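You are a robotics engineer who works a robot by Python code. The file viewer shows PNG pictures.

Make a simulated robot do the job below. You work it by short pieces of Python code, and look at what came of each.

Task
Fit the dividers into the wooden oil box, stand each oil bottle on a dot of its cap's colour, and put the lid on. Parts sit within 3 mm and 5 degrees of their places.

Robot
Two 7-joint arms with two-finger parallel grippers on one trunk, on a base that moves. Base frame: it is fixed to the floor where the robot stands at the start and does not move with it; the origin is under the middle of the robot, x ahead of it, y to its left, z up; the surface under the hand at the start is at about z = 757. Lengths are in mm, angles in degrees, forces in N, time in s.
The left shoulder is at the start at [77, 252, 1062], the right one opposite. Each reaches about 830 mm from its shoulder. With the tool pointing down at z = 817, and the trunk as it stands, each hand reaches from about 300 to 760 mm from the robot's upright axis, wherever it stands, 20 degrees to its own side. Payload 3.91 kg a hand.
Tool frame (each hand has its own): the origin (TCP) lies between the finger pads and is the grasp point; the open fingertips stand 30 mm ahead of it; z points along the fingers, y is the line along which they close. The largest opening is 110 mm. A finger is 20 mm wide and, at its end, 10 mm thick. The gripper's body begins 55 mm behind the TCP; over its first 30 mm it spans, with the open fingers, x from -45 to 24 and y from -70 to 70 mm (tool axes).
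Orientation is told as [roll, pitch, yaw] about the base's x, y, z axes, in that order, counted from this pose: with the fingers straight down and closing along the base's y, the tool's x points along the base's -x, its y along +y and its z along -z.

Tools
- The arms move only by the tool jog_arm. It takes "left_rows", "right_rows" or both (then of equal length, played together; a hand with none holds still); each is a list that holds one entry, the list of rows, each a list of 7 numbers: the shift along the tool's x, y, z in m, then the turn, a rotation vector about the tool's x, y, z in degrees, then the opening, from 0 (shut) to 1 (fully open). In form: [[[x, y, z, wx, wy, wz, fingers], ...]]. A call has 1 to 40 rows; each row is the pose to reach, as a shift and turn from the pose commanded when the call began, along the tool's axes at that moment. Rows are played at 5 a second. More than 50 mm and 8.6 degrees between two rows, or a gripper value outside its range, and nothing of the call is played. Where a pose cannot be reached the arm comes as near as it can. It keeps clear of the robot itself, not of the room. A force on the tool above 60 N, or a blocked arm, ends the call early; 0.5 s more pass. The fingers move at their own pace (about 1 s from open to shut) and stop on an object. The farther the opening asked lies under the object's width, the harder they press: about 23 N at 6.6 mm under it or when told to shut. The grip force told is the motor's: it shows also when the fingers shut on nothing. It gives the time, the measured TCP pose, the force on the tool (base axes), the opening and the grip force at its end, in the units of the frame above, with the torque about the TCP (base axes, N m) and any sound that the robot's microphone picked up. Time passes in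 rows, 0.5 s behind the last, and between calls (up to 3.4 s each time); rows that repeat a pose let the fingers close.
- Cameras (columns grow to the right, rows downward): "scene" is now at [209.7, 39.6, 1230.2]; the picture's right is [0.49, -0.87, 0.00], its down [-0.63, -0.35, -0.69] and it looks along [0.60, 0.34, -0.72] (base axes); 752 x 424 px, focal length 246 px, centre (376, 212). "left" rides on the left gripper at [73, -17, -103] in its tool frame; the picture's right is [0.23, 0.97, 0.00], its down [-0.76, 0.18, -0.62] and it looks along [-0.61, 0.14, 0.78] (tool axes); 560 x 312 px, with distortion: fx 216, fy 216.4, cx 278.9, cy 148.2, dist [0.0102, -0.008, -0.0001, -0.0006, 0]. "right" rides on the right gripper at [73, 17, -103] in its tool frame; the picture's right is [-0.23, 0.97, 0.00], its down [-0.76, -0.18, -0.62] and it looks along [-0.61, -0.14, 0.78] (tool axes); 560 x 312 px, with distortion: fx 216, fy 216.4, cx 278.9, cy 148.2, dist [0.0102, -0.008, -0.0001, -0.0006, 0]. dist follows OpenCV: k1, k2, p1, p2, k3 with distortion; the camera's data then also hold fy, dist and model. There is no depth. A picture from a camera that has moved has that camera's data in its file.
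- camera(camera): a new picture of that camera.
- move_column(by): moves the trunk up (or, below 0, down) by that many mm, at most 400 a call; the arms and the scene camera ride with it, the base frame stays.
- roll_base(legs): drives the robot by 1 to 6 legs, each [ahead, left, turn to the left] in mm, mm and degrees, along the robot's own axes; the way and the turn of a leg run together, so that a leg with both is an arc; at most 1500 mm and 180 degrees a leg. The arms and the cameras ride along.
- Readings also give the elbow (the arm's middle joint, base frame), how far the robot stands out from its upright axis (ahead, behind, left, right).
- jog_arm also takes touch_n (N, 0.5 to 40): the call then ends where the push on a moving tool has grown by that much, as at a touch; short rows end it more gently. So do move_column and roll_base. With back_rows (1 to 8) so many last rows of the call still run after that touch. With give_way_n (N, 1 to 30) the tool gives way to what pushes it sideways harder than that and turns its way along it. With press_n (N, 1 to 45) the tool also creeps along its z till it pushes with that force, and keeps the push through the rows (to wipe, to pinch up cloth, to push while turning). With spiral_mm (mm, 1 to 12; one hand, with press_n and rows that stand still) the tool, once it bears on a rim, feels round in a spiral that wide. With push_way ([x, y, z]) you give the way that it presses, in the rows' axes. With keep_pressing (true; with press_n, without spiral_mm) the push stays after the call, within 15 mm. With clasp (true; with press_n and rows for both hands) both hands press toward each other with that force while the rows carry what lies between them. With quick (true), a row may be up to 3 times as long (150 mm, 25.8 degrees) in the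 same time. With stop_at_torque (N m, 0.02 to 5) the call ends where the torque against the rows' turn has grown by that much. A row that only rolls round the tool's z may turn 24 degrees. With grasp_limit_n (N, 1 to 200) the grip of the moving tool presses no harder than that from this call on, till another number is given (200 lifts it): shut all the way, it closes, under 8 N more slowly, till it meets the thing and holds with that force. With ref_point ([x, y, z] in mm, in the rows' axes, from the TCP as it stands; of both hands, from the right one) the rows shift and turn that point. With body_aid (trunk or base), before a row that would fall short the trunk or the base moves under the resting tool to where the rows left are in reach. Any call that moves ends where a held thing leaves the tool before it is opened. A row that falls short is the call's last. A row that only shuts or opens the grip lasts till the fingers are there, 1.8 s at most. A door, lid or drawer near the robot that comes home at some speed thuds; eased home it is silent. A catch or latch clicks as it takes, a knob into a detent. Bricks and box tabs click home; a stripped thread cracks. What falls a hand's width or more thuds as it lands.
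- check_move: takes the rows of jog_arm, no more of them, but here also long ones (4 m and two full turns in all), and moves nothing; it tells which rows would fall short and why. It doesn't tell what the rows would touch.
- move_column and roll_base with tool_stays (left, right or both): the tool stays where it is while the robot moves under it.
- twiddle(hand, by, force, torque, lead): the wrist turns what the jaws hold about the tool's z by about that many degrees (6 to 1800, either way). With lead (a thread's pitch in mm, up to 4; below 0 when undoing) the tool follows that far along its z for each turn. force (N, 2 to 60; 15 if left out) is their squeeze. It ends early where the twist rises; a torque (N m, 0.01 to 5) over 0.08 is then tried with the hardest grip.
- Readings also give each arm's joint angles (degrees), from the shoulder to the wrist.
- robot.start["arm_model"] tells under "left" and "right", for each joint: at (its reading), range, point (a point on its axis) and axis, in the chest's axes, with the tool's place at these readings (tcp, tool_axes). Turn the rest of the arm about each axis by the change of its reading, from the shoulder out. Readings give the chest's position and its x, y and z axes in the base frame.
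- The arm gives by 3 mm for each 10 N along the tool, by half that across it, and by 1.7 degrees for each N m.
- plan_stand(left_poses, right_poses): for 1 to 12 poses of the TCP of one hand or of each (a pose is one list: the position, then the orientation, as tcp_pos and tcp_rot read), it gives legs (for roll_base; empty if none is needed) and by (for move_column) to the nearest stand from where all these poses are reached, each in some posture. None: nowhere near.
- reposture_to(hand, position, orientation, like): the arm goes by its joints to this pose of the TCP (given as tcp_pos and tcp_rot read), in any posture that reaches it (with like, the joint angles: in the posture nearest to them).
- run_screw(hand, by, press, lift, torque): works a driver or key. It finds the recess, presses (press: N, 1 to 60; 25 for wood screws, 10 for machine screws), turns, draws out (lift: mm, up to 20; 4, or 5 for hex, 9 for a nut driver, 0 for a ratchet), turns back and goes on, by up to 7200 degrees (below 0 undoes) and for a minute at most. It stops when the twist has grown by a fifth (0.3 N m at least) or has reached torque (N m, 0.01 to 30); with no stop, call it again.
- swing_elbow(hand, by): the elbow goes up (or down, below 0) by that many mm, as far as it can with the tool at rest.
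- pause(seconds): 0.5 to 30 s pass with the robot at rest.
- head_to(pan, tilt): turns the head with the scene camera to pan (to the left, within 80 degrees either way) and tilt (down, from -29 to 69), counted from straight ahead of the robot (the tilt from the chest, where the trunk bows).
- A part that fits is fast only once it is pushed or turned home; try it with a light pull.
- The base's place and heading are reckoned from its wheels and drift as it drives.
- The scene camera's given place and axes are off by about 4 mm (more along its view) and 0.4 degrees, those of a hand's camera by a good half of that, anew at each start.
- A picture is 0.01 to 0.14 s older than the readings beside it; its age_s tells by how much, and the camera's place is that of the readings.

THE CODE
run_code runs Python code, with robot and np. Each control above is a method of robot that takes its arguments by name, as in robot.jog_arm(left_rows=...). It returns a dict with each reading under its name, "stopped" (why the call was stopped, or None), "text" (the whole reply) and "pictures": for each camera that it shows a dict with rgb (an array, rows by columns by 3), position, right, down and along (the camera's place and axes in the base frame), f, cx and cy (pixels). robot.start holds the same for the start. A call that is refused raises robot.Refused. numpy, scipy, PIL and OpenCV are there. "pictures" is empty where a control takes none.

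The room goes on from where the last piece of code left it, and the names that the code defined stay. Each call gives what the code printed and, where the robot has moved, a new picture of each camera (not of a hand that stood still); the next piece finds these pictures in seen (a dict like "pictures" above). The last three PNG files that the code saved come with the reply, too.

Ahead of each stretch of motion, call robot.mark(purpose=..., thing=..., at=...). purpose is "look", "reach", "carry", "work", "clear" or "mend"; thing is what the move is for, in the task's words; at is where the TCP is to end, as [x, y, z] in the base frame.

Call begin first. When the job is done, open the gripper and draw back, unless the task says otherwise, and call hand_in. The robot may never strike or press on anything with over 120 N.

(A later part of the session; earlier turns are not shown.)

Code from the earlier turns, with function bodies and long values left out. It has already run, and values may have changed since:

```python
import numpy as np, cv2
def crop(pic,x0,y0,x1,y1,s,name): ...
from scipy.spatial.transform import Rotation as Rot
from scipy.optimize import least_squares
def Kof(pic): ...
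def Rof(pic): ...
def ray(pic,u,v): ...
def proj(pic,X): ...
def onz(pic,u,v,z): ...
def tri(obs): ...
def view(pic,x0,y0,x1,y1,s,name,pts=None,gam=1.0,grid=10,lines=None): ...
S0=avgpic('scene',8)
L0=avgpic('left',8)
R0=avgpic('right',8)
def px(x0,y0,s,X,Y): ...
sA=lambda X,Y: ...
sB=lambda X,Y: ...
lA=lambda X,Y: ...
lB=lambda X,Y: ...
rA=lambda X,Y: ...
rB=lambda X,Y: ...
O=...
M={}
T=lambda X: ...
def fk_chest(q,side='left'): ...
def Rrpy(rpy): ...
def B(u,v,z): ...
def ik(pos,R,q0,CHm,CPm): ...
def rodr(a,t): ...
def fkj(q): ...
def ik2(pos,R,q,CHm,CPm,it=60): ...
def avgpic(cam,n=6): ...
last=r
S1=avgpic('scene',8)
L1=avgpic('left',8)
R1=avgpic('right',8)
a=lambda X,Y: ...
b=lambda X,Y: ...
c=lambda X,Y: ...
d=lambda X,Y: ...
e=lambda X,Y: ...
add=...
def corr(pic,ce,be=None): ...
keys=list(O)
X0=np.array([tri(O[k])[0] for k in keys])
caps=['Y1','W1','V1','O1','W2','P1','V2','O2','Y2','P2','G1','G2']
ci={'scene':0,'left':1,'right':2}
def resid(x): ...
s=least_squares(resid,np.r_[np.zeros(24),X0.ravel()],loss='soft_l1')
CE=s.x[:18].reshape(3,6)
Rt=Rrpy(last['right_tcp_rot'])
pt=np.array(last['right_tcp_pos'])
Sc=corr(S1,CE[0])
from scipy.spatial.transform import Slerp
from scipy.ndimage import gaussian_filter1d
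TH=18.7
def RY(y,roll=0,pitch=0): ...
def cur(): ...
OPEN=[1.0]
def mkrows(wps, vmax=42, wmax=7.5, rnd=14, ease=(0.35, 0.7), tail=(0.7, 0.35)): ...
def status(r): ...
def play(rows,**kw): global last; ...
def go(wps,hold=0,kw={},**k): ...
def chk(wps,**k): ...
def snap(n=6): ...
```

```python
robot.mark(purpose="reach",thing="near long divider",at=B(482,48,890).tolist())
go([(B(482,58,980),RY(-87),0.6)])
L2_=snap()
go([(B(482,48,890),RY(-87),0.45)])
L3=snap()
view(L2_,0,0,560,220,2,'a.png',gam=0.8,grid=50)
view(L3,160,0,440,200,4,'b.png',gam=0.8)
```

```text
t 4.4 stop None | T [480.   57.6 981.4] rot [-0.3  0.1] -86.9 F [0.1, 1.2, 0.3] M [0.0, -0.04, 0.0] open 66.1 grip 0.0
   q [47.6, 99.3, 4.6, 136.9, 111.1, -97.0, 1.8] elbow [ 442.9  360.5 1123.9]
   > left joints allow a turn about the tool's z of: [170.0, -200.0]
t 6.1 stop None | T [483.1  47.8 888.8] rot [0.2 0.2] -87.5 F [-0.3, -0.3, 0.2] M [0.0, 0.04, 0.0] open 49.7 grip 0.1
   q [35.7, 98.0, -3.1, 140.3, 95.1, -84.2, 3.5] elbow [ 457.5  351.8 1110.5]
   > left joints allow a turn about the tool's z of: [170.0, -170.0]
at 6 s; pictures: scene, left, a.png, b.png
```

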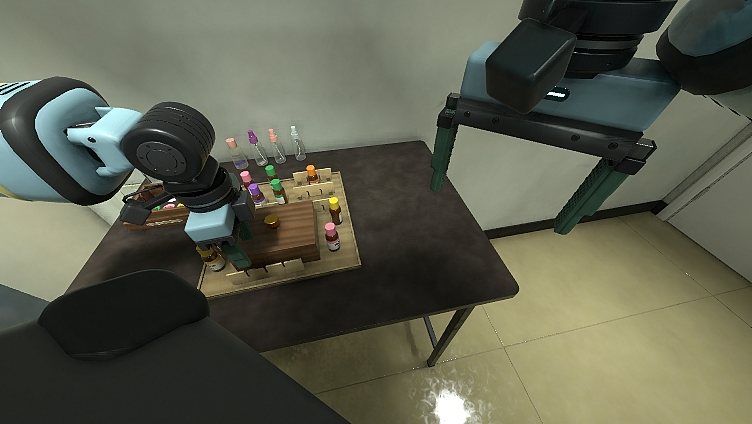

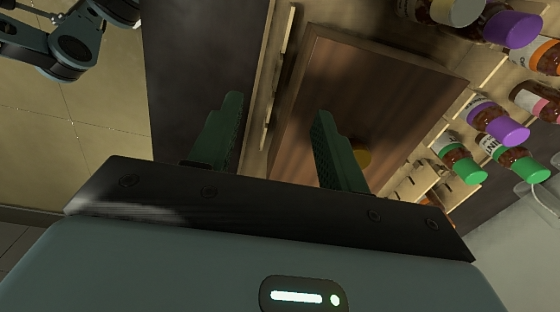

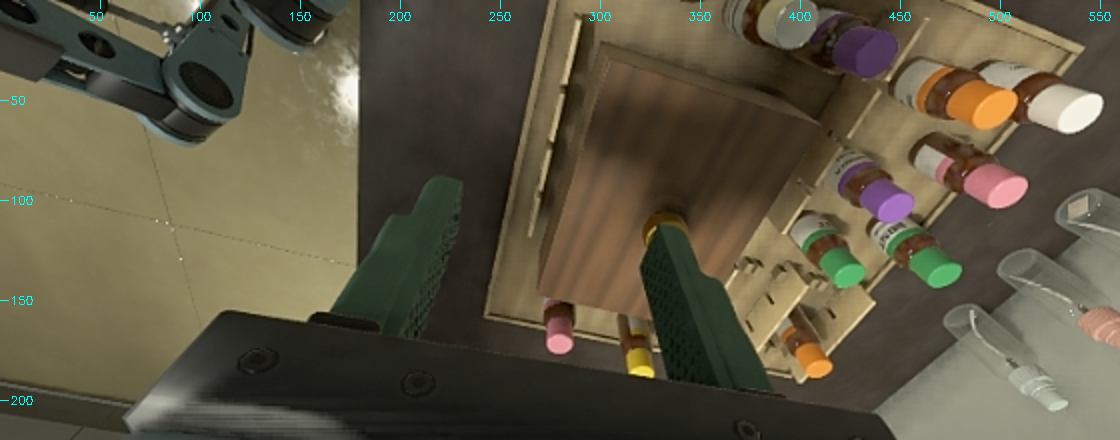

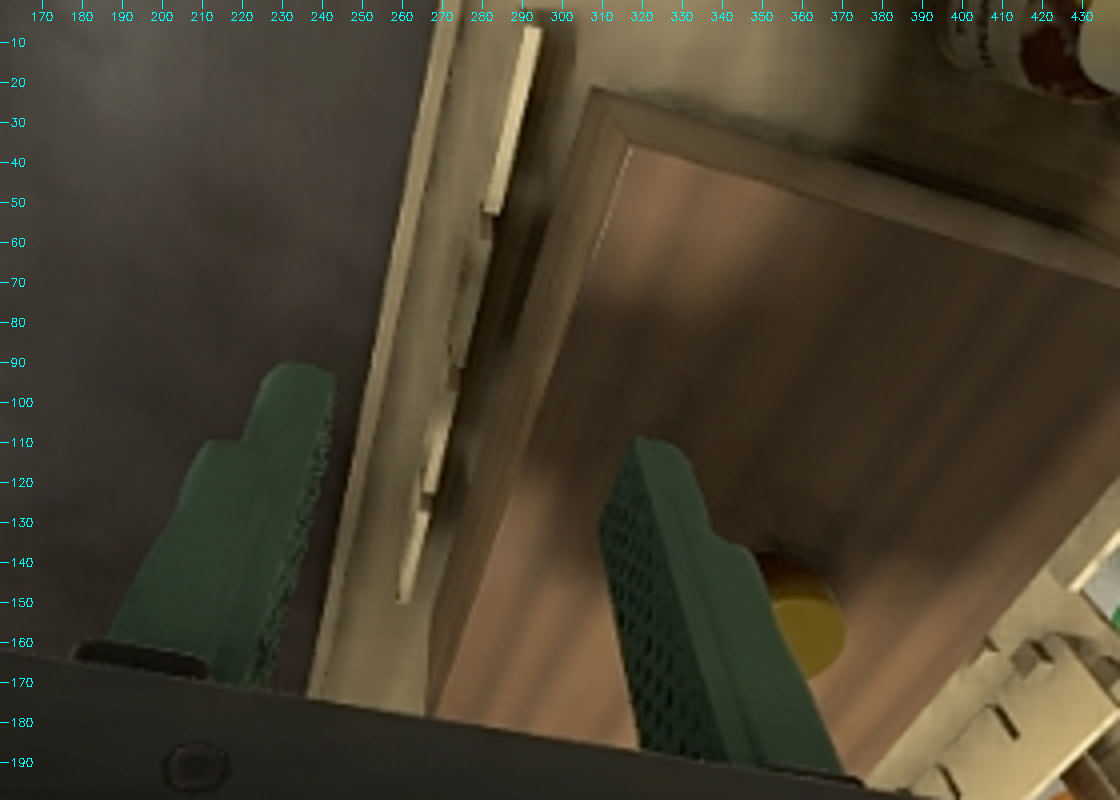

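```python
view(L3,250,0,330,80,12,'a.png',gam=0.7)
view(L3,235,80,315,165,12,'b.png',gam=0.7)
view(L2_,235,0,345,180,6,'c.png',gam=0.7)
```

```text
at 6 s; pictures: a.png, b.png, c.png
```

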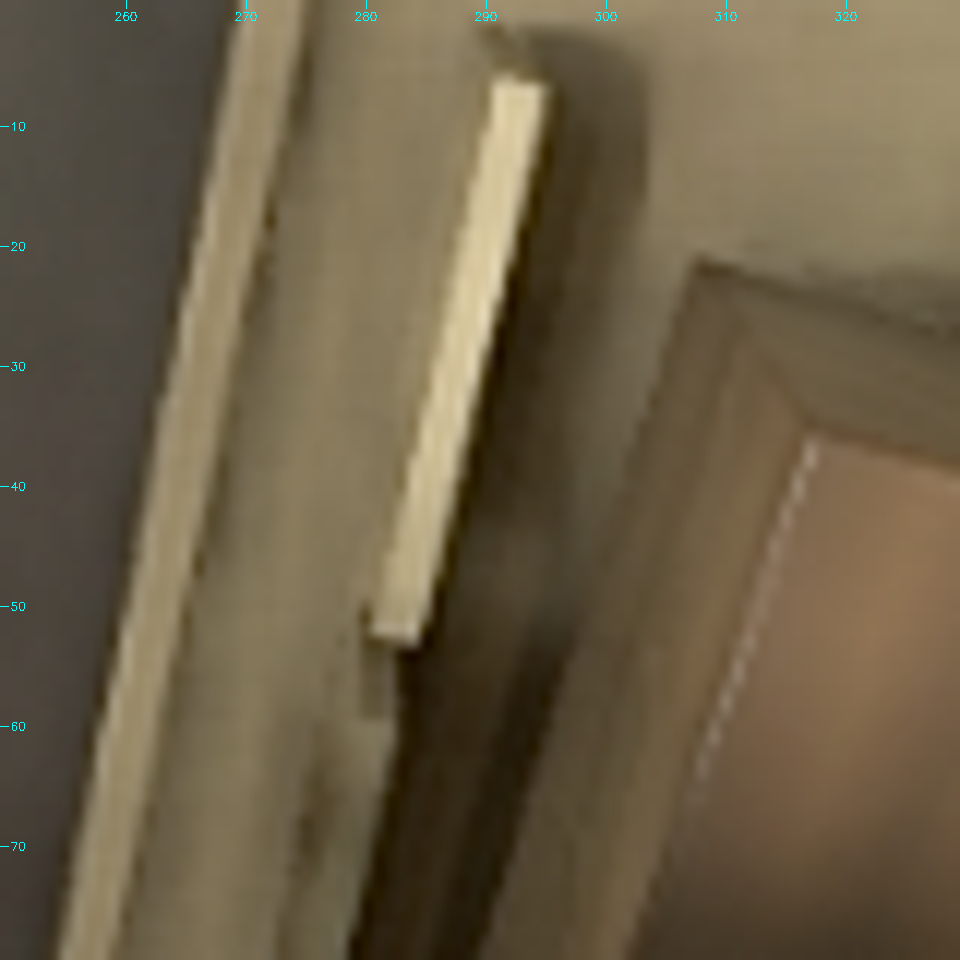

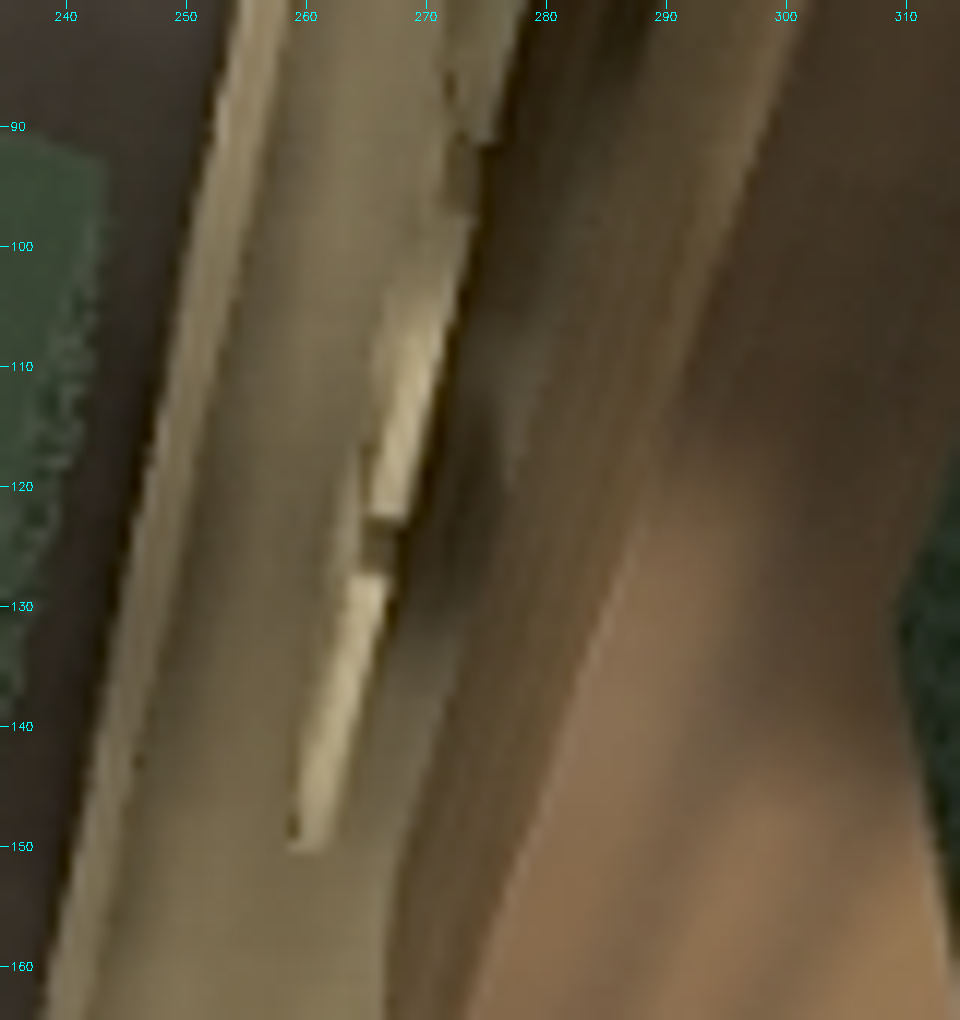

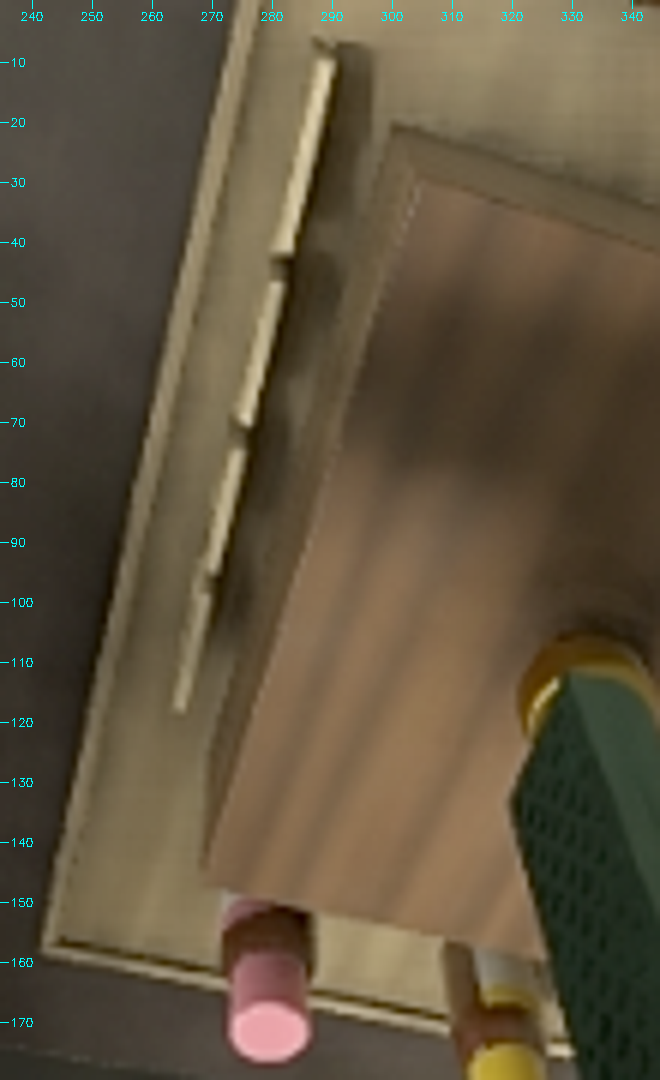

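```python
view(L2_,350,0,560,200,5,'a.png',gam=0.8)
view(L3,380,0,560,220,5,'b.png',gam=0.8)
```

```text
at 6 s; pictures: a.png, b.png
```

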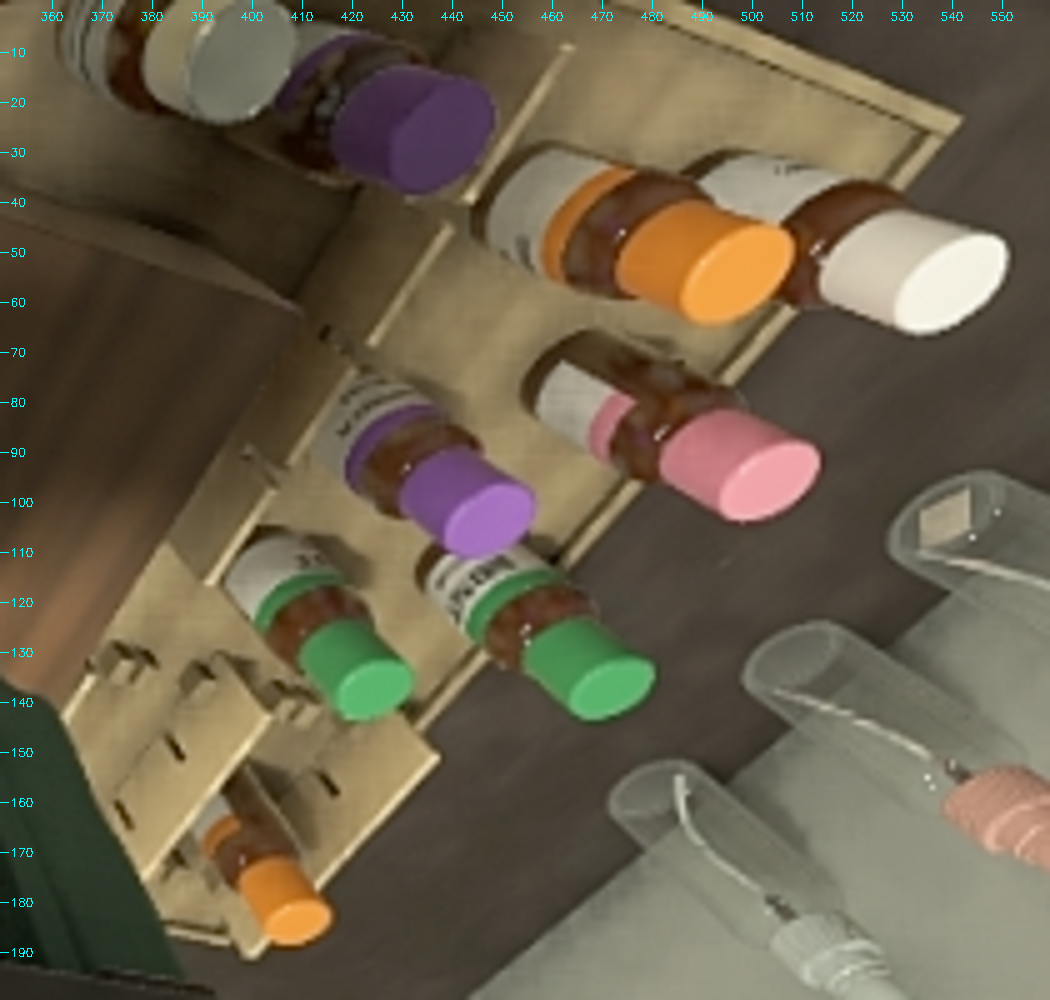

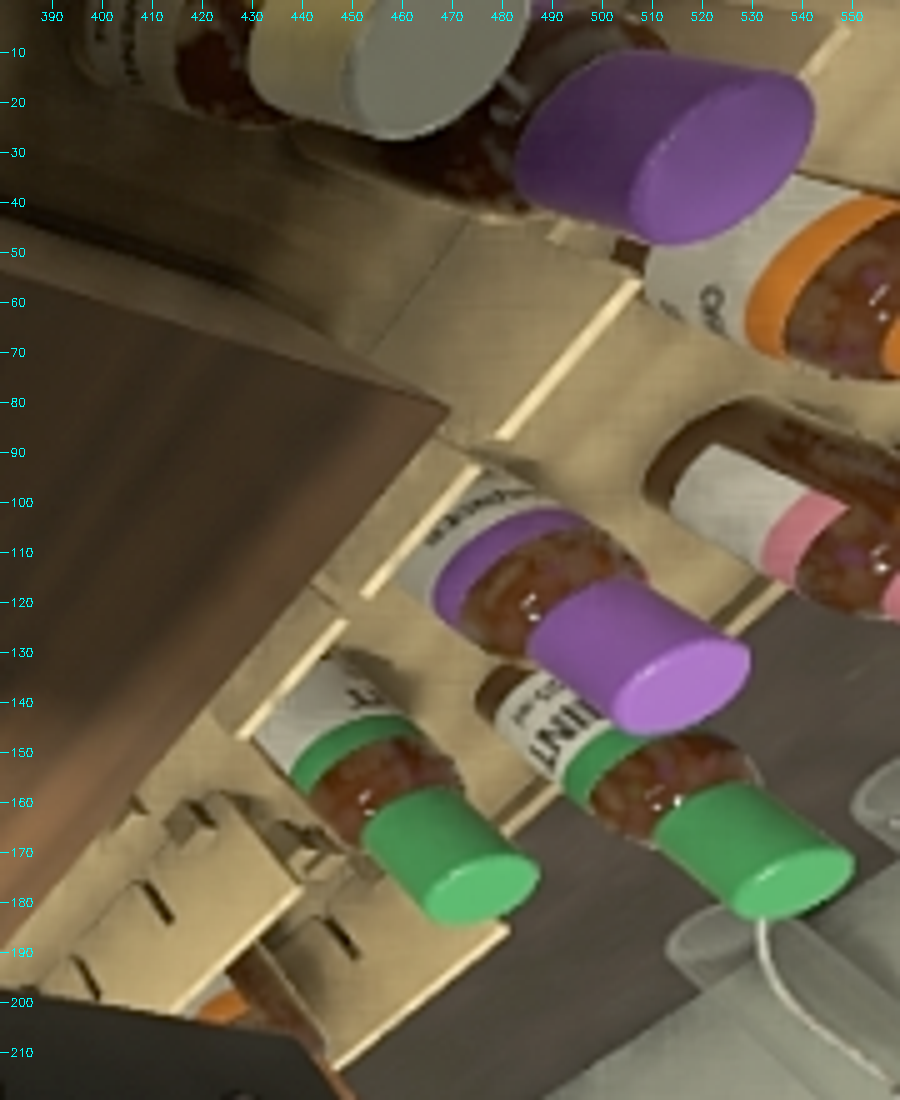

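```python
a=lambda X,Y:(L3,*px(250,0,12,X,Y)); b=lambda X,Y:(L3,*px(235,80,12,X,Y)); c=lambda X,Y:(L2_,*px(235,0,6,X,Y))
d=lambda X,Y:(L2_,*px(350,0,5,X,Y)); e=lambda X,Y:(L3,*px(380,0,5,X,Y))
def addobs(add):
    for k,v in add.items(): O.setdefault(k,[]); O[k]=O[k]+v
addobs({'L1L':[a(521,80),c(327,57)],'L1R':[b(308,852),c(178,713)],'lidNL':[a(817,425),c(421,178)],'lidNLb':[a(695,258),c(393,124),(L1,*px(185,0,6,624,216))],
'lidNR':[c(203,884)],'lidFL':[d(303,313),e(451,408)],'trayNR':[c(40,954)],
'V1':[d(441,136),e(722,160)],'O1':[d(738,272)],'W2':[d(951,282)],'P1':[d(770,480)],'V2':[d(490,520),e(681,686)],'G1':[d(375,689),e(483,888)],'G2':[d(612,688),e(793,882)],'O2':[d(298,922)],
'P2':[c(269,1032)],'L2L':[d(569,45),e(843,28)],'L2R':[d(209,583),e(242,738)],'S2L':[d(272,714),e(299,886)],'S3L':[d(437,757),e(506,929)],'trayFR':[d(252,958)],
'L1a':[a(395,641),c(283,255)],'L1b':[b(386,518),c(210,573)]})
groups=[caps,['lidNR','lidFR','lidFL','lidNL'],['L1R','L1L','L1a','L1b','L2R','L2L','S1R','S2R','S2L','S3R','S3L'],['boxNR','boxFR','boxNL','boxFL'],['shNL','shNR','shFR'],['dotV','dotW','dotO','dotY','dotG','dotP'],['trayNL','trayNR','trayFR'],['lidNRb','lidNLb']]
TO=[]  # tool-frame observations (pic, point in tool frame, u, v, sigma)
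from scipy.sparse import lil_matrix
def BA(show=None,sp=(0.3,0.05)):
    global CE,PE
    keys=list(O); X0=np.array([M[k] if k in M else tri(O[k])[0] for k in keys])
    pics={}
    for i,k in enumerate(keys):
        for pic,u,v in O[k]: pics.setdefault(id(pic),[pic,[],[]]); pics[id(pic)][1].append(i); pics[id(pic)][2].append([u,v])
    pl=list(pics.values()); n=len(pl)
    def f(x):
        ce=x[:18].reshape(3,6); be=x[18:24]; pe=x[24:24+6*n].reshape(n,6); X=x[24+6*n:].reshape(-1,3); out=[]
        for j,(pic,ii,uv) in enumerate(pl):
            q=corr(pic,ce[ci[pic['cam']]]+pe[j],be if pic['grp']==0 else None)
            out.append(((proj(q,X[ii])-uv)/(0.35 if pic['cam']=='left' else 0.5)).ravel())
        for pic,P_,u,v,sg in TO:
            q=corr(pic,ce[1]); out.append((proj(q,pic['tcp'][0]+pic['tcp'][1]@np.array(P_))[0]-[u,v])/sg)
        out+=[ce[0]/[2.3,2.3,4,.25,.25,.25],ce[1]/[1.4,1.4,2.3,.15,.15,.15],ce[2]/[1.4,1.4,2.3,.15,.15,.15],be/[4,4,1,.05,.05,.5],(pe/([sp[0]]*3+[sp[1]]*3)).ravel()]
        for g in groups:
            zc=np.array([X[keys.index(k),2] for k in g if k in O]); out.append((zc-zc.mean())/0.2)
        return np.concatenate(out)
    s=least_squares(f,np.r_[CE.ravel(),np.zeros(6+6*n),X0.ravel()],loss='soft_l1',max_nfev=40)
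    CE=s.x[:18].reshape(3,6); pe=s.x[24:24+6*n].reshape(n,6)
    for j,(pic,_,_) in enumerate(pl): pic['pe']=pe[j]
    print(np.round(s.x[:24].reshape(4,6),2),'rms',np.sqrt(np.mean(s.fun**2)))
    try: cov=np.linalg.inv(s.jac.T@s.jac); print('sd left cam',np.round(np.sqrt(np.diag(cov))[6:12],2))
    except Exception as ex: print(ex)
    for i,k in enumerate(keys):
        M[k]=s.x[24+6*n+3*i:27+6*n+3*i]
        if show is None or k in show: print(k,T(M[k]),end='; ')
    print(); return pe
def C(pic): return corr(pic,CE[ci[pic['cam']]]+pic.get('pe',0))
print(np.round(BA(),2))
def fingerlines(pic,op):
    p,R=pic['tcp']; Ls=[]
    for sgn in (1,-1):
        y=sgn*op/2
        for L in ([(10,y,-30),(10,y,30),(-10,y,30),(-10,y,-30)],[(10,y,30),(10,y+sgn*10,30),(10,y+sgn*10,0),(10,y+sgn*15,-2),(10,y+sgn*15,-30)]):
            Ls.append([p+R@np.array(q) for q in L])
    return Ls
view(C(L3),195,80,360,185,7,'a.png',gam=0.6,lines=fingerlines(L3,49.7))
```

```text
[[ 1.32 -2.49  4.58  0.09  0.03 -0.04]
 [ 1.14  1.15 -0.22  0.    0.06 -0.05]
 [ 0.13 -0.61  1.53 -0.12 -0.06  0.09]
 [-0.4   0.29 -0.57  0.01 -0.    0.13]] rms 0.7350607369353196
sd left cam [0.93 1.26 1.46 0.1  0.1  0.1 ]
Y1 [530.2 142.6 839.7]; W1 [577.2 135.1 839.7]; V1 [624.2 135.  839.7]; O1 [704.4 132.  839.7]; W2 [751.6 144.2 839.7]; P1 [754.2  96.6 839.7]; V2 [696.3  68.7 839.8]; O2 [744.4 -69.9 839.7]; Y2 [ 605.6 -117.7  839.7]; P2 [ 529.3 -103.2  839.7]; knob [565.6  13.5 848.9]; trayNL [459.  173.8 769.3]; trayNR [ 468.  -156.1  769.3]; trayFR [ 810.3 -148.   769.4]; lidNR [501.9 -69.6 827. ]; lidFR [630.8 -68.1 827. ]; lidFL [628.4  96.6 827. ]; lidNL [499.3  94.5 827. ]; dotV [786.5 349.4 766.6]; dotW [786.7 314.4 766.6]; dotO [786.8 279.4 766.6]; dotY [752.1 279.4 766.6]; boxNR [693.3 221.2 805.8]; boxFR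 [811.5 221.8 805.9]; boxNL [694.2 372.8 805.8]; boxFL [809.5 372.8 805.8]; shNL [685.7 379.5 788.1]; shNR [687.7 213.6 788.1]; shFR [817.  214.  788.1]; L1R [486.3 -36.5 803.9]; L2R [666.3  19.5 804. ]; G1 [704.1  17.5 839.7]; G2 [766.7  36.2 839.7]; lidNRb [502.1 -70.2 766.3]; dotG [751.8 349.2 766.6]; dotP [751.8 314.5 766.6]; L1L [479.4 104.3 803.9]; L2L [663.1 158.4 803.9]; S1R [ 654.1 -124.4  803.9]; S2R [ 717.8 -122.2  803.9]; S2L [714.3 -17.1 803.9]; S3R [ 782.7 -120.6  803.9]; S3L [778.1 -16.1 804. ]; wcap [905.7 383.5 908. ]; lidNLb [499.   94.1 766.3]; L1a [481.1  70.8 803.9]; L1b [484.5   1.5 803.9]; 
[[ 0.07  0.03 -0.04 -0.02  0.01 -0.01]
 [-0.09 -0.13  0.02  0.   -0.02 -0.02]
 [ 0.15  0.14  0.06 -0.06  0.07  0.02]
 [-0.04 -0.2  -0.1   0.07 -0.04 -0.05]
 [-0.05 -0.06  0.06  0.02 -0.01  0.01]
 [ 0.24  0.2   0.01 -0.02  0.01  0.12]
 [-0.41 -0.1   0.02  0.01 -0.02 -0.04]
 [ 0.1   0.1  -0.   -0.01  0.01  0.03]]
at 6 s; pictures: a.png
```

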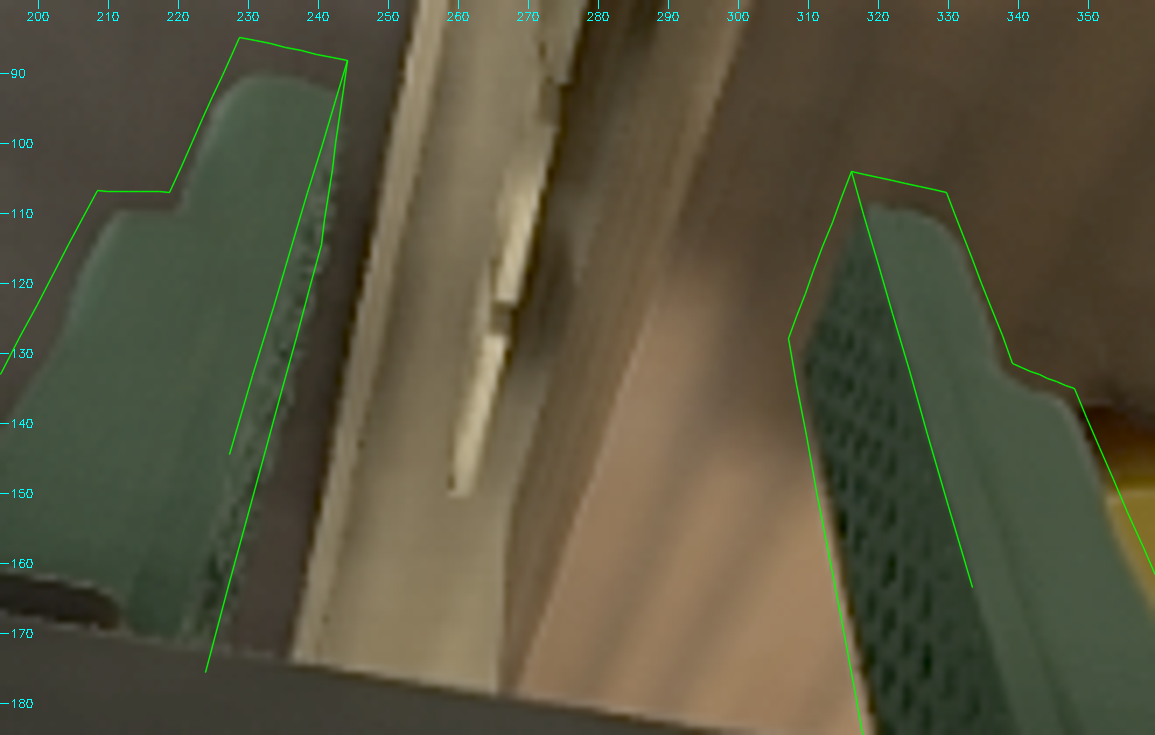

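```python
def rx(a): return Rot.from_euler('x',a,degrees=True).as_matrix()
def ry(a): return Rot.from_euler('y',a,degrees=True).as_matrix()
Rg=RY(-87.2)@rx(-8); Pg=B(482.2,47.9,796)-22*Rg[:,2]
print(T(Rg[:,2]*100),T(Pg))
robot.mark(purpose="reach",thing="near long divider",at=Pg.tolist())
go([(Pg-24*Rg[:,2],Rg,10/110)],vmax=20,wmax=4,hold=1)
L4=snap()
dl=[[M['L1L'],M['L1R']],[M['lidNL'],M['lidNR']]]
view(C(L4),220,0,350,180,6,'a.png',gam=0.6,lines=fingerlines(L4,last['left_opening'])+dl)
view(C(L4),220,0,350,180,6,'b.png',gam=0.6)
```

```text
[ 13.9   0.7 -99. ] [479.1  47.8 817.8]
t 7.3 stop None | T [481.1  47.9 860.1] rot [ 5.3 -0.2] -86.9 F [0.4, -0.2, -0.1] M [0.02, -0.01, 0.03] open 14.9 grip 0.0
   q [31.1, 98.1, -5.1, 143.9, 84.4, -80.4, 9.0] elbow [ 460.4  348.6 1101.1]
   > left hand out of reach, approached as far as the arm can: row 4 (row 4: joint 4 at its end (1 is at the shoulder); short by 12.0 mm and 2.0 degrees)
   > left joints allow a turn about the tool's z of: [180.0, -160.0]
at 7 s; pictures: scene, left, a.png, b.png
```

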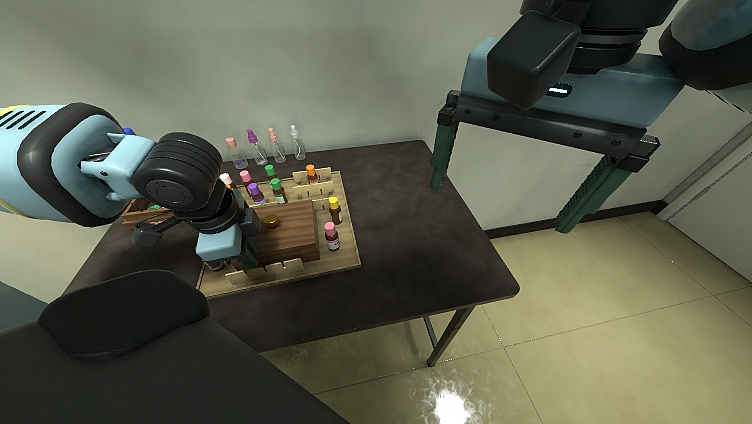

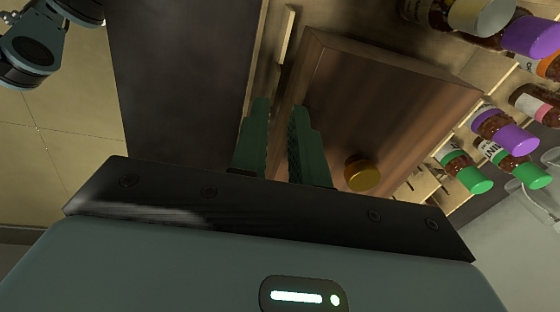

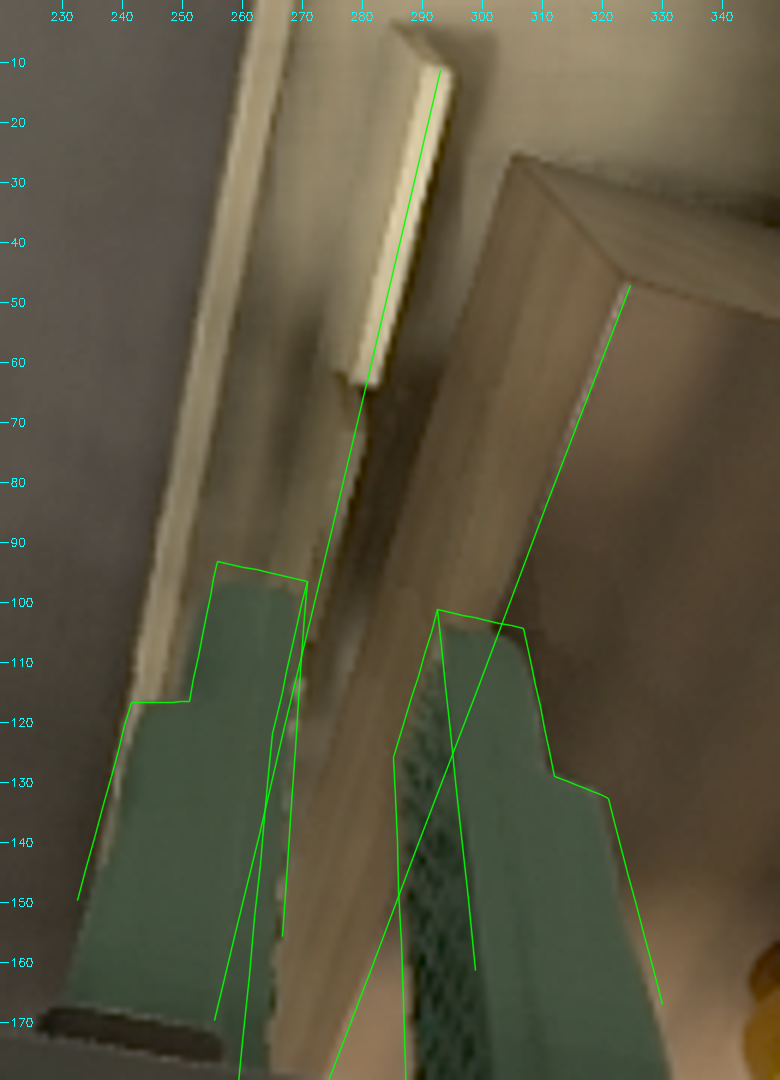

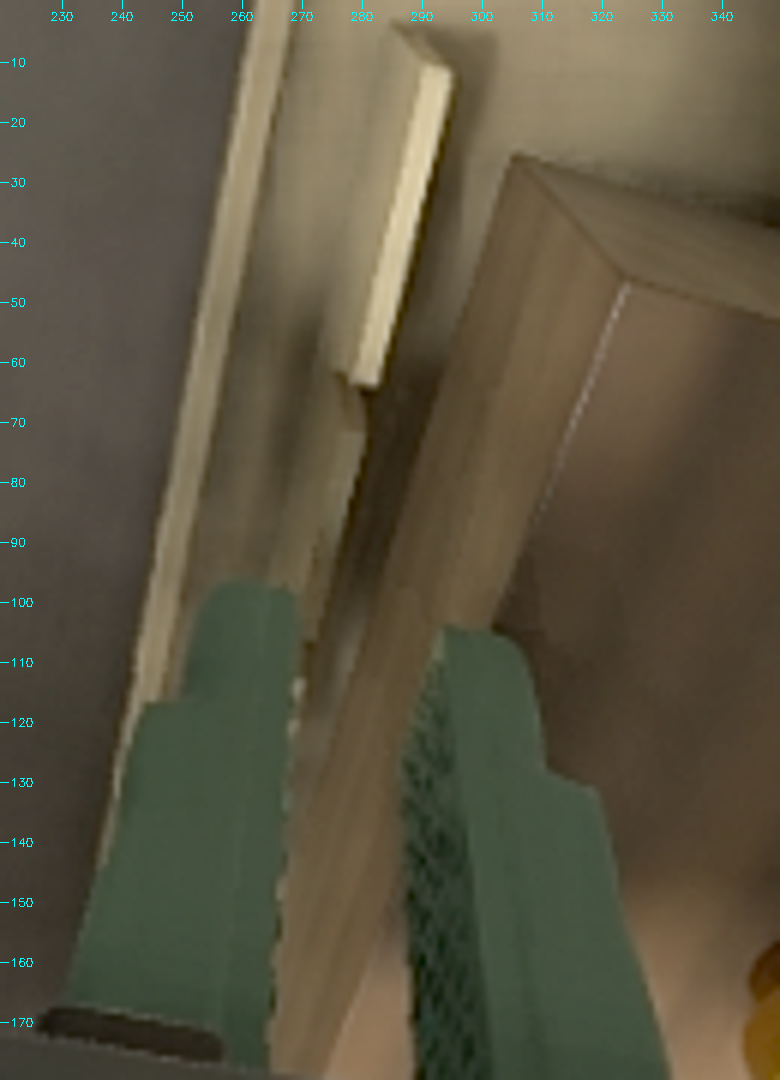

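```python
rc=robot.camera(camera='left'); print(rc.keys()); print(rc['text'])
def cam_in_tool(pic,p,R): return R.T@(pic['position']-p), R.T@Rof(pic).T
for pic,(p,R) in ((L0,(np.array(robot.start['left_tcp_pos']),Rrpy(robot.start['left_tcp_rot']))),(L2_,L2_['tcp']),(L3,L3['tcp']),(L4,L4['tcp'])):
    a_,b_=cam_in_tool(pic,p,R); print(np.round(a_,2),np.round(b_.T,4).tolist())
chk([(Pg,Rg,0.1)])
print(robot.plan_stand(left_poses=[[*Pg,8,0,TH-87.2],[*B(782,-60,820),0,0,TH-88],[*B(786,349,850),0,0,TH]])['text'])
print(last['chest position'],last['chest axes'],last['trunk travel left (down, up)'])
```

```text
dict_keys(['stopped', 'text', 'taken', 'pictures'])
taken
[  73.29  -19.83 -102.73] [[0.2295, 0.9733, 0.0007], [-0.7609, 0.1799, -0.6234], [-0.6069, 0.1426, 0.782]]
[  72.52  -17.16 -102.09] [[0.2282, 0.9736, -0.0017], [-0.7619, 0.1775, -0.6228], [-0.6061, 0.1434, 0.7824]]
[  72.07  -17.2  -104.21] [[0.2285, 0.9735, -0.0026], [-0.7598, 0.1768, -0.6255], [-0.6085, 0.145, 0.7802]]
[  72.31  -17.5  -101.9 ] [[0.2272, 0.9738, 0.0018], [-0.7612, 0.1788, -0.6234], [-0.6074, 0.1404, 0.7819]]
3 left hand would fall short: row 2, 3 (row 2: joint 4 at its end (1 is at the shoulder); short by 10.0 mm and 1.0 degrees; the last pose is in reach with the trunk moved by 50.0 mm; with body_aid the robot looks for a place from which the rows are in reach)
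legs: [[75.0, 225.0, 0.0]]
by: 100.0
[54.4, -38.5, 1070.7] [[0.7795, -0.3255, -0.5352], [0.3853, 0.9228, 0.0], [0.4939, -0.2062, 0.8447]] [-325.0, 189.0]
at 7 s; pictures: scene
```

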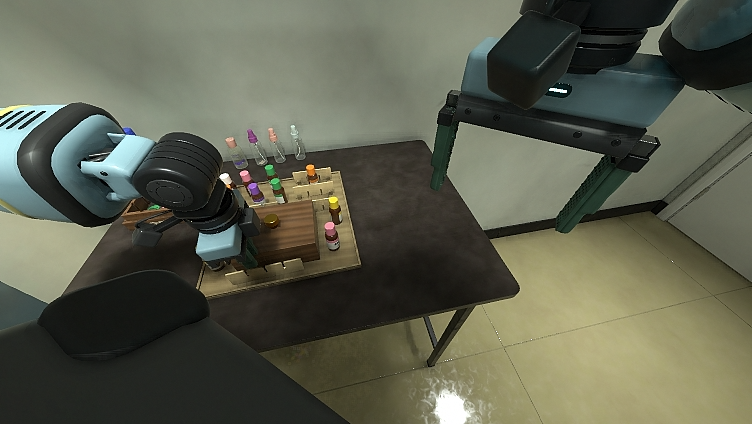

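```python
print(last['pictures'].keys())
for nm,pic in list(last['pictures'].items())+[('L4',L4),('now',rc['pictures']['left']),('seen',seen.get('left',L4))]:
    if nm in('scene','right'): continue
    a_,b_=cam_in_tool(pic,*cur()); print(nm,pic['position'],np.round(a_,2),np.round(b_.T,4).tolist())
pic=robot.start['pictures']['left']; print(pic['position'],L0['position'])
a_,b_=cam_in_tool(pic,np.array(robot.start['left_tcp_pos']),Rrpy(robot.start['left_tcp_rot'])); print(np.round(a_,2),np.round(b_.T,4).tolist())
print(last['text']); print(rc['taken'])
```

```text
dict_keys([])
L4 [388.5 257.1 959.7] [  72.31  -17.5  -101.9 ] [[0.2272, 0.9738, 0.0018], [-0.7612, 0.1788, -0.6234], [-0.6074, 0.1404, 0.7819]]
now [388.5 257.1 959.7] [  72.31  -17.5  -101.9 ] [[0.2272, 0.9738, 0.0018], [-0.7612, 0.1788, -0.6234], [-0.6074, 0.1404, 0.7819]]
seen [388.5 257.1 959.7] [  72.31  -17.5  -101.9 ] [[0.2272, 0.9738, 0.0018], [-0.7612, 0.1788, -0.6234], [-0.6074, 0.1404, 0.7819]]
[ 222.   374.6 1219. ] [ 222.   374.6 1219. ]
[  73.29  -19.83 -102.73] [[0.2295, 0.9733, 0.0007], [-0.7609, 0.1799, -0.6234], [-0.6069, 0.1426, 0.782]]
time_s: 7.3
left_tcp_pos: [440.4, 199.6, 860.1]
left_tcp_rot: [5.3, -0.2, -68.2]
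left_wrist_force: [0.4, -0.2, -0.1]
left_moment: [0.02, -0.01, 0.03]
left_opening: 14.9
left_gripper_force: 0.0
left_joint angles: [31.1, 98.1, -5.1, 143.9, 84.4, -80.4, 9.0]
left_elbow: [324.3, 477.8, 1101.1]
left hand out of reach, approached as far as the arm can: row 4 (row 4: joint 4 at its end (1 is at the shoulder); short by 12.0 mm and 2.0 degrees)
right_tcp_pos: [407.0, -161.2, 1082.0]
right_tcp_rot: [-0.1, -0.1, -22.7]
right_wrist_force: [0.0, 0.0, -0.2]
right_moment: [0.0, 0.01, 0.0]
right_opening: 110.0
right_gripper_force: 0.0
right_joint angles: [133.1, 4.7, -65.1, 89.9, 101.8, -115.3, 90.2]
right_elbow: [273.6, -404.9, 1135.2]
left joints allow a turn about the tool's z of: [180.0, -160.0]
trunk travel left (down, up): [-325.0, 189.0]
robot x, y, heading: [-2.4, -19.6, -22.8]
stands out: [489.0, 312.0, 655.0, 321.0]
chest position: [54.4, -38.5, 1070.7]
chest axes: [[0.7795, -0.3255, -0.5352], [0.3853, 0.9228, 0.0], [0.4939, -0.2062, 0.8447]]
head pan, tilt: [29.2, 46.2]
at 7 s; pictures: none, as the robot has not moved
```

```python
Rn=robot.camera(camera='right')['pictures']['right']; Sn=robot.camera(camera='scene')['pictures']['scene']
for p in (R0,R1,Rn,S0,S1,Sn): print(p['position'],p['along'],p['right'])
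print(cam_in_tool(L1,np.array([424.1,233.0,1115.6]),Rrpy([0,-0.1,-22.6])))
print(cam_in_tool(R1,np.array([407.4,-161.4,1081.6]),Rrpy([-0.1,-0.1,-22.7])))
print(cam_in_tool(Rn,np.array([407.0,-161.2,1082.0]),Rrpy([-0.1,-0.1,-22.7])))
Ra=avgpic('right',6); Sa=avgpic('scene',6)
for A_,B_,sl in ((R1,Ra,np.s_[0:110,400:560]),(R1,Ra,np.s_[0:100,130:330]),(S1,Sa,np.s_[160:300,300:540])):
    g=lambda p:cv2.cvtColor(p['rgb'][sl],cv2.COLOR_RGB2GRAY).astype(np.float32)
    W=np.eye(2,3,dtype=np.float32); print(cv2.findTransformECC(g(A_),g(B_),W,cv2.MOTION_TRANSLATION)[1][:,2])
```

```text
[ 359.9   39.6 1185.2] [ 0.6076 -0.141  -0.7817] [ 2.260e-01  9.741e-01 -1.000e-04]
[ 346.9 -117.5 1183.4] [ 0.5068 -0.3635 -0.7817] [5.834e-01 8.122e-01 5.000e-04]
[ 346.5 -117.3 1183.8] [ 0.5073 -0.3639 -0.7812] [5.836e-01 8.121e-01 7.000e-04]
[ 209.7   39.6 1230.2] [ 0.6045  0.3372 -0.7217] [ 0.4872 -0.8733  0.    ]
[ 208.6  -60.3 1230.2] [ 0.6876  0.0786 -0.7218] [ 1.133e-01 -9.936e-01 -2.000e-04]
[ 208.7  -60.2 1228.3] [ 0.6878  0.0782 -0.7217] [ 1.131e-01 -9.936e-01  1.000e-04]
(array([  72.31784137,  -17.61332676, -103.52637606]), array([[ 0.22710572, -0.76146628, -0.60700935],
       [ 0.97390957,  0.17645946,  0.1429737 ],
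       [-0.00179638, -0.62367194,  0.78166062]]))
(array([  72.57704443,   16.97418466, -101.95660683]), array([[-0.22477636, -0.76267266, -0.6064539 ],
       [ 0.97442135, -0.17701328, -0.13839903],
       [-0.00180838, -0.62206183,  0.7830024 ]]))
(array([  72.57704443,   16.97418466, -101.95660683]), array([[-0.22499981, -0.76212019, -0.6070704 ],
       [ 0.97440593, -0.17724588, -0.13857596],
       [-0.00200796, -0.62266239,  0.78250378]]))
[-0.20733961 -0.09035954]
[ 0.04998454 -0.08818186]
[-0.0505964 -0.3383998]
at 7 s; pictures: none, as the robot has not moved
```

```python
r=robot.pause(seconds=0.5); status(r); print(r['left_tcp_pos'],r['left_tcp_rot'],r['right_tcp_pos'],r['chest position'])
pl=robot.camera(camera='left')['pictures']['left']; print(pl['position'],pl['along'],L4['along'])
print(cam_in_tool(pl,np.array(r['left_tcp_pos']),Rrpy(r['left_tcp_rot'])))
```

```text
t 7.8 stop None | T [481.2  48.  860.1] rot [ 5.3 -0.1] -86.9 F [0.2, 0.4, -0.3] M [0.0, -0.02, 0.0] open 14.9 grip 0.0
   q [31.1, 98.0, -5.0, 143.8, 84.4, -80.4, 8.9] elbow [ 461.7  351.  1102. ]
[440.4, 199.7, 860.1] [5.3, -0.1, -68.2] [407.1, -161.3, 1081.8] [54.5, -38.6, 1070.7]
[388.6 257.1 959.7] [ 0.4228 -0.4874 -0.7641] [ 0.4234 -0.4877 -0.7635]
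(array([  72.35799517,  -17.45277366, -101.77367649]), array([[ 0.22747862, -0.76053131, -0.60822378],
       [ 0.97370586,  0.17933792,  0.13997612],
       [ 0.00265598, -0.62407616,  0.78143325]]))
at 8 s; pictures: scene
```

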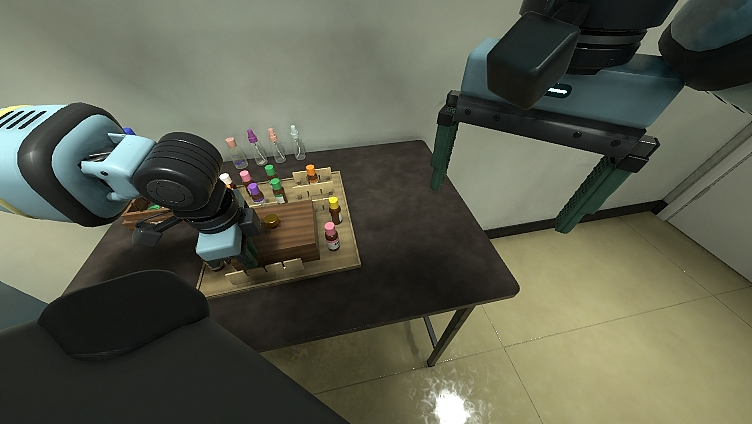

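```python
last=r
MNp=np.array([72.5,-17.4,-102.9]); MNR=np.array([[0.2280,0.9737,0.0],[-0.7611,0.1782,-0.6236],[-0.6072,0.1422,0.7817]]).T
U_,_,V_=np.linalg.svd(MNR); MNR=U_@V_
def tcp_from(pic):
    U_,_,V_=np.linalg.svd(Rof(pic).T); R=U_@V_@MNR.T; return pic['position']-R@MNp,R
def cur(camonly=False):
    pic=robot.camera(camera='left')['pictures']['left']; p2,R2=tcp_from(pic)
    if camonly: return p2,R2
    p1,R1_=np.array(last['left_tcp_pos'],float),Rrpy(last['left_tcp_rot'])
    return (p1+p2)/2,Rot.from_matrix(np.array([R1_,R2])).mean().as_matrix()
def snap(n=6):
    p=avgpic('left',n); p['cam']='left'; p['grp']=1; p['tcp']=tcp_from(p); p['tcpread']=(np.array(last['left_tcp_pos'],float),Rrpy(last['left_tcp_rot'])); p['open']=last['left_opening']; return p
for p in (L2_,L3,L4): p['tcp']=tcp_from(p)
Rg=RY(-87.2)@rx(-9)@ry(10); Pg=B(482.3,45,796.5)-22.5*Rg[:,2]
ax=(RY(-87.2)@rx(-9))[:,2]
OPEN[0]=14.9/110
chk([(Pg-22*ax,Rg,9/110),(Pg,Rg,9/110),(Pg+[0,0,60],Rg,0),(B(620,200,900),RY(-90)@ry(10),0)],vmax=20,wmax=4)
print(T(cur()[0]),T(Pg))
```

```text
20 every row is in reach
[481.1  47.8 859.5] [479.   40.9 818.4]
at 8 s; pictures: scene
```

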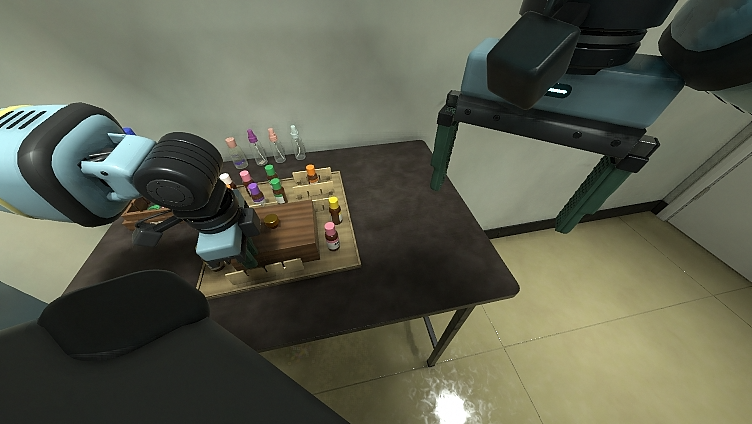

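```python
t=robot.check_move(left_rows=[[[0,0,0,0,0,0,0.13]]])['text']; print(t)
if 'every row' in t:
    robot.mark(purpose="reach",thing="near long divider",at=Pg.tolist())
    go([(Pg-26*ax,Rg,9/110)],vmax=20,wmax=4)
    L5=snap()
    view(C(L5),220,0,350,180,6,'a.png',gam=0.6,lines=fingerlines(L5,last['left_opening'])+dl)
    view(C(L5),220,0,350,180,6,'b.png',gam=0.6)
    print(T(L5['tcp'][0]),T(Pg-26*ax))
```

```text
every row is in reach
t 9.1 stop None | T [474.5  41.3 854.5] rot [10.5 10. ] -85.4 F [-4.1, 8.7, 32.1] M [0.37, -0.48, 0.21] open 11.4 grip 2.2
   q [1.9, 115.9, 16.9, 144.3, 84.1, -76.0, 22.2] elbow [ 492.   278.8 1179.7]
   > left joints allow a turn about the tool's z of: [190.0, -150.0]
[474.1  42.3 855. ] [475.   40.7 844.1]
at 9 s; pictures: scene, left, a.png, b.png
```

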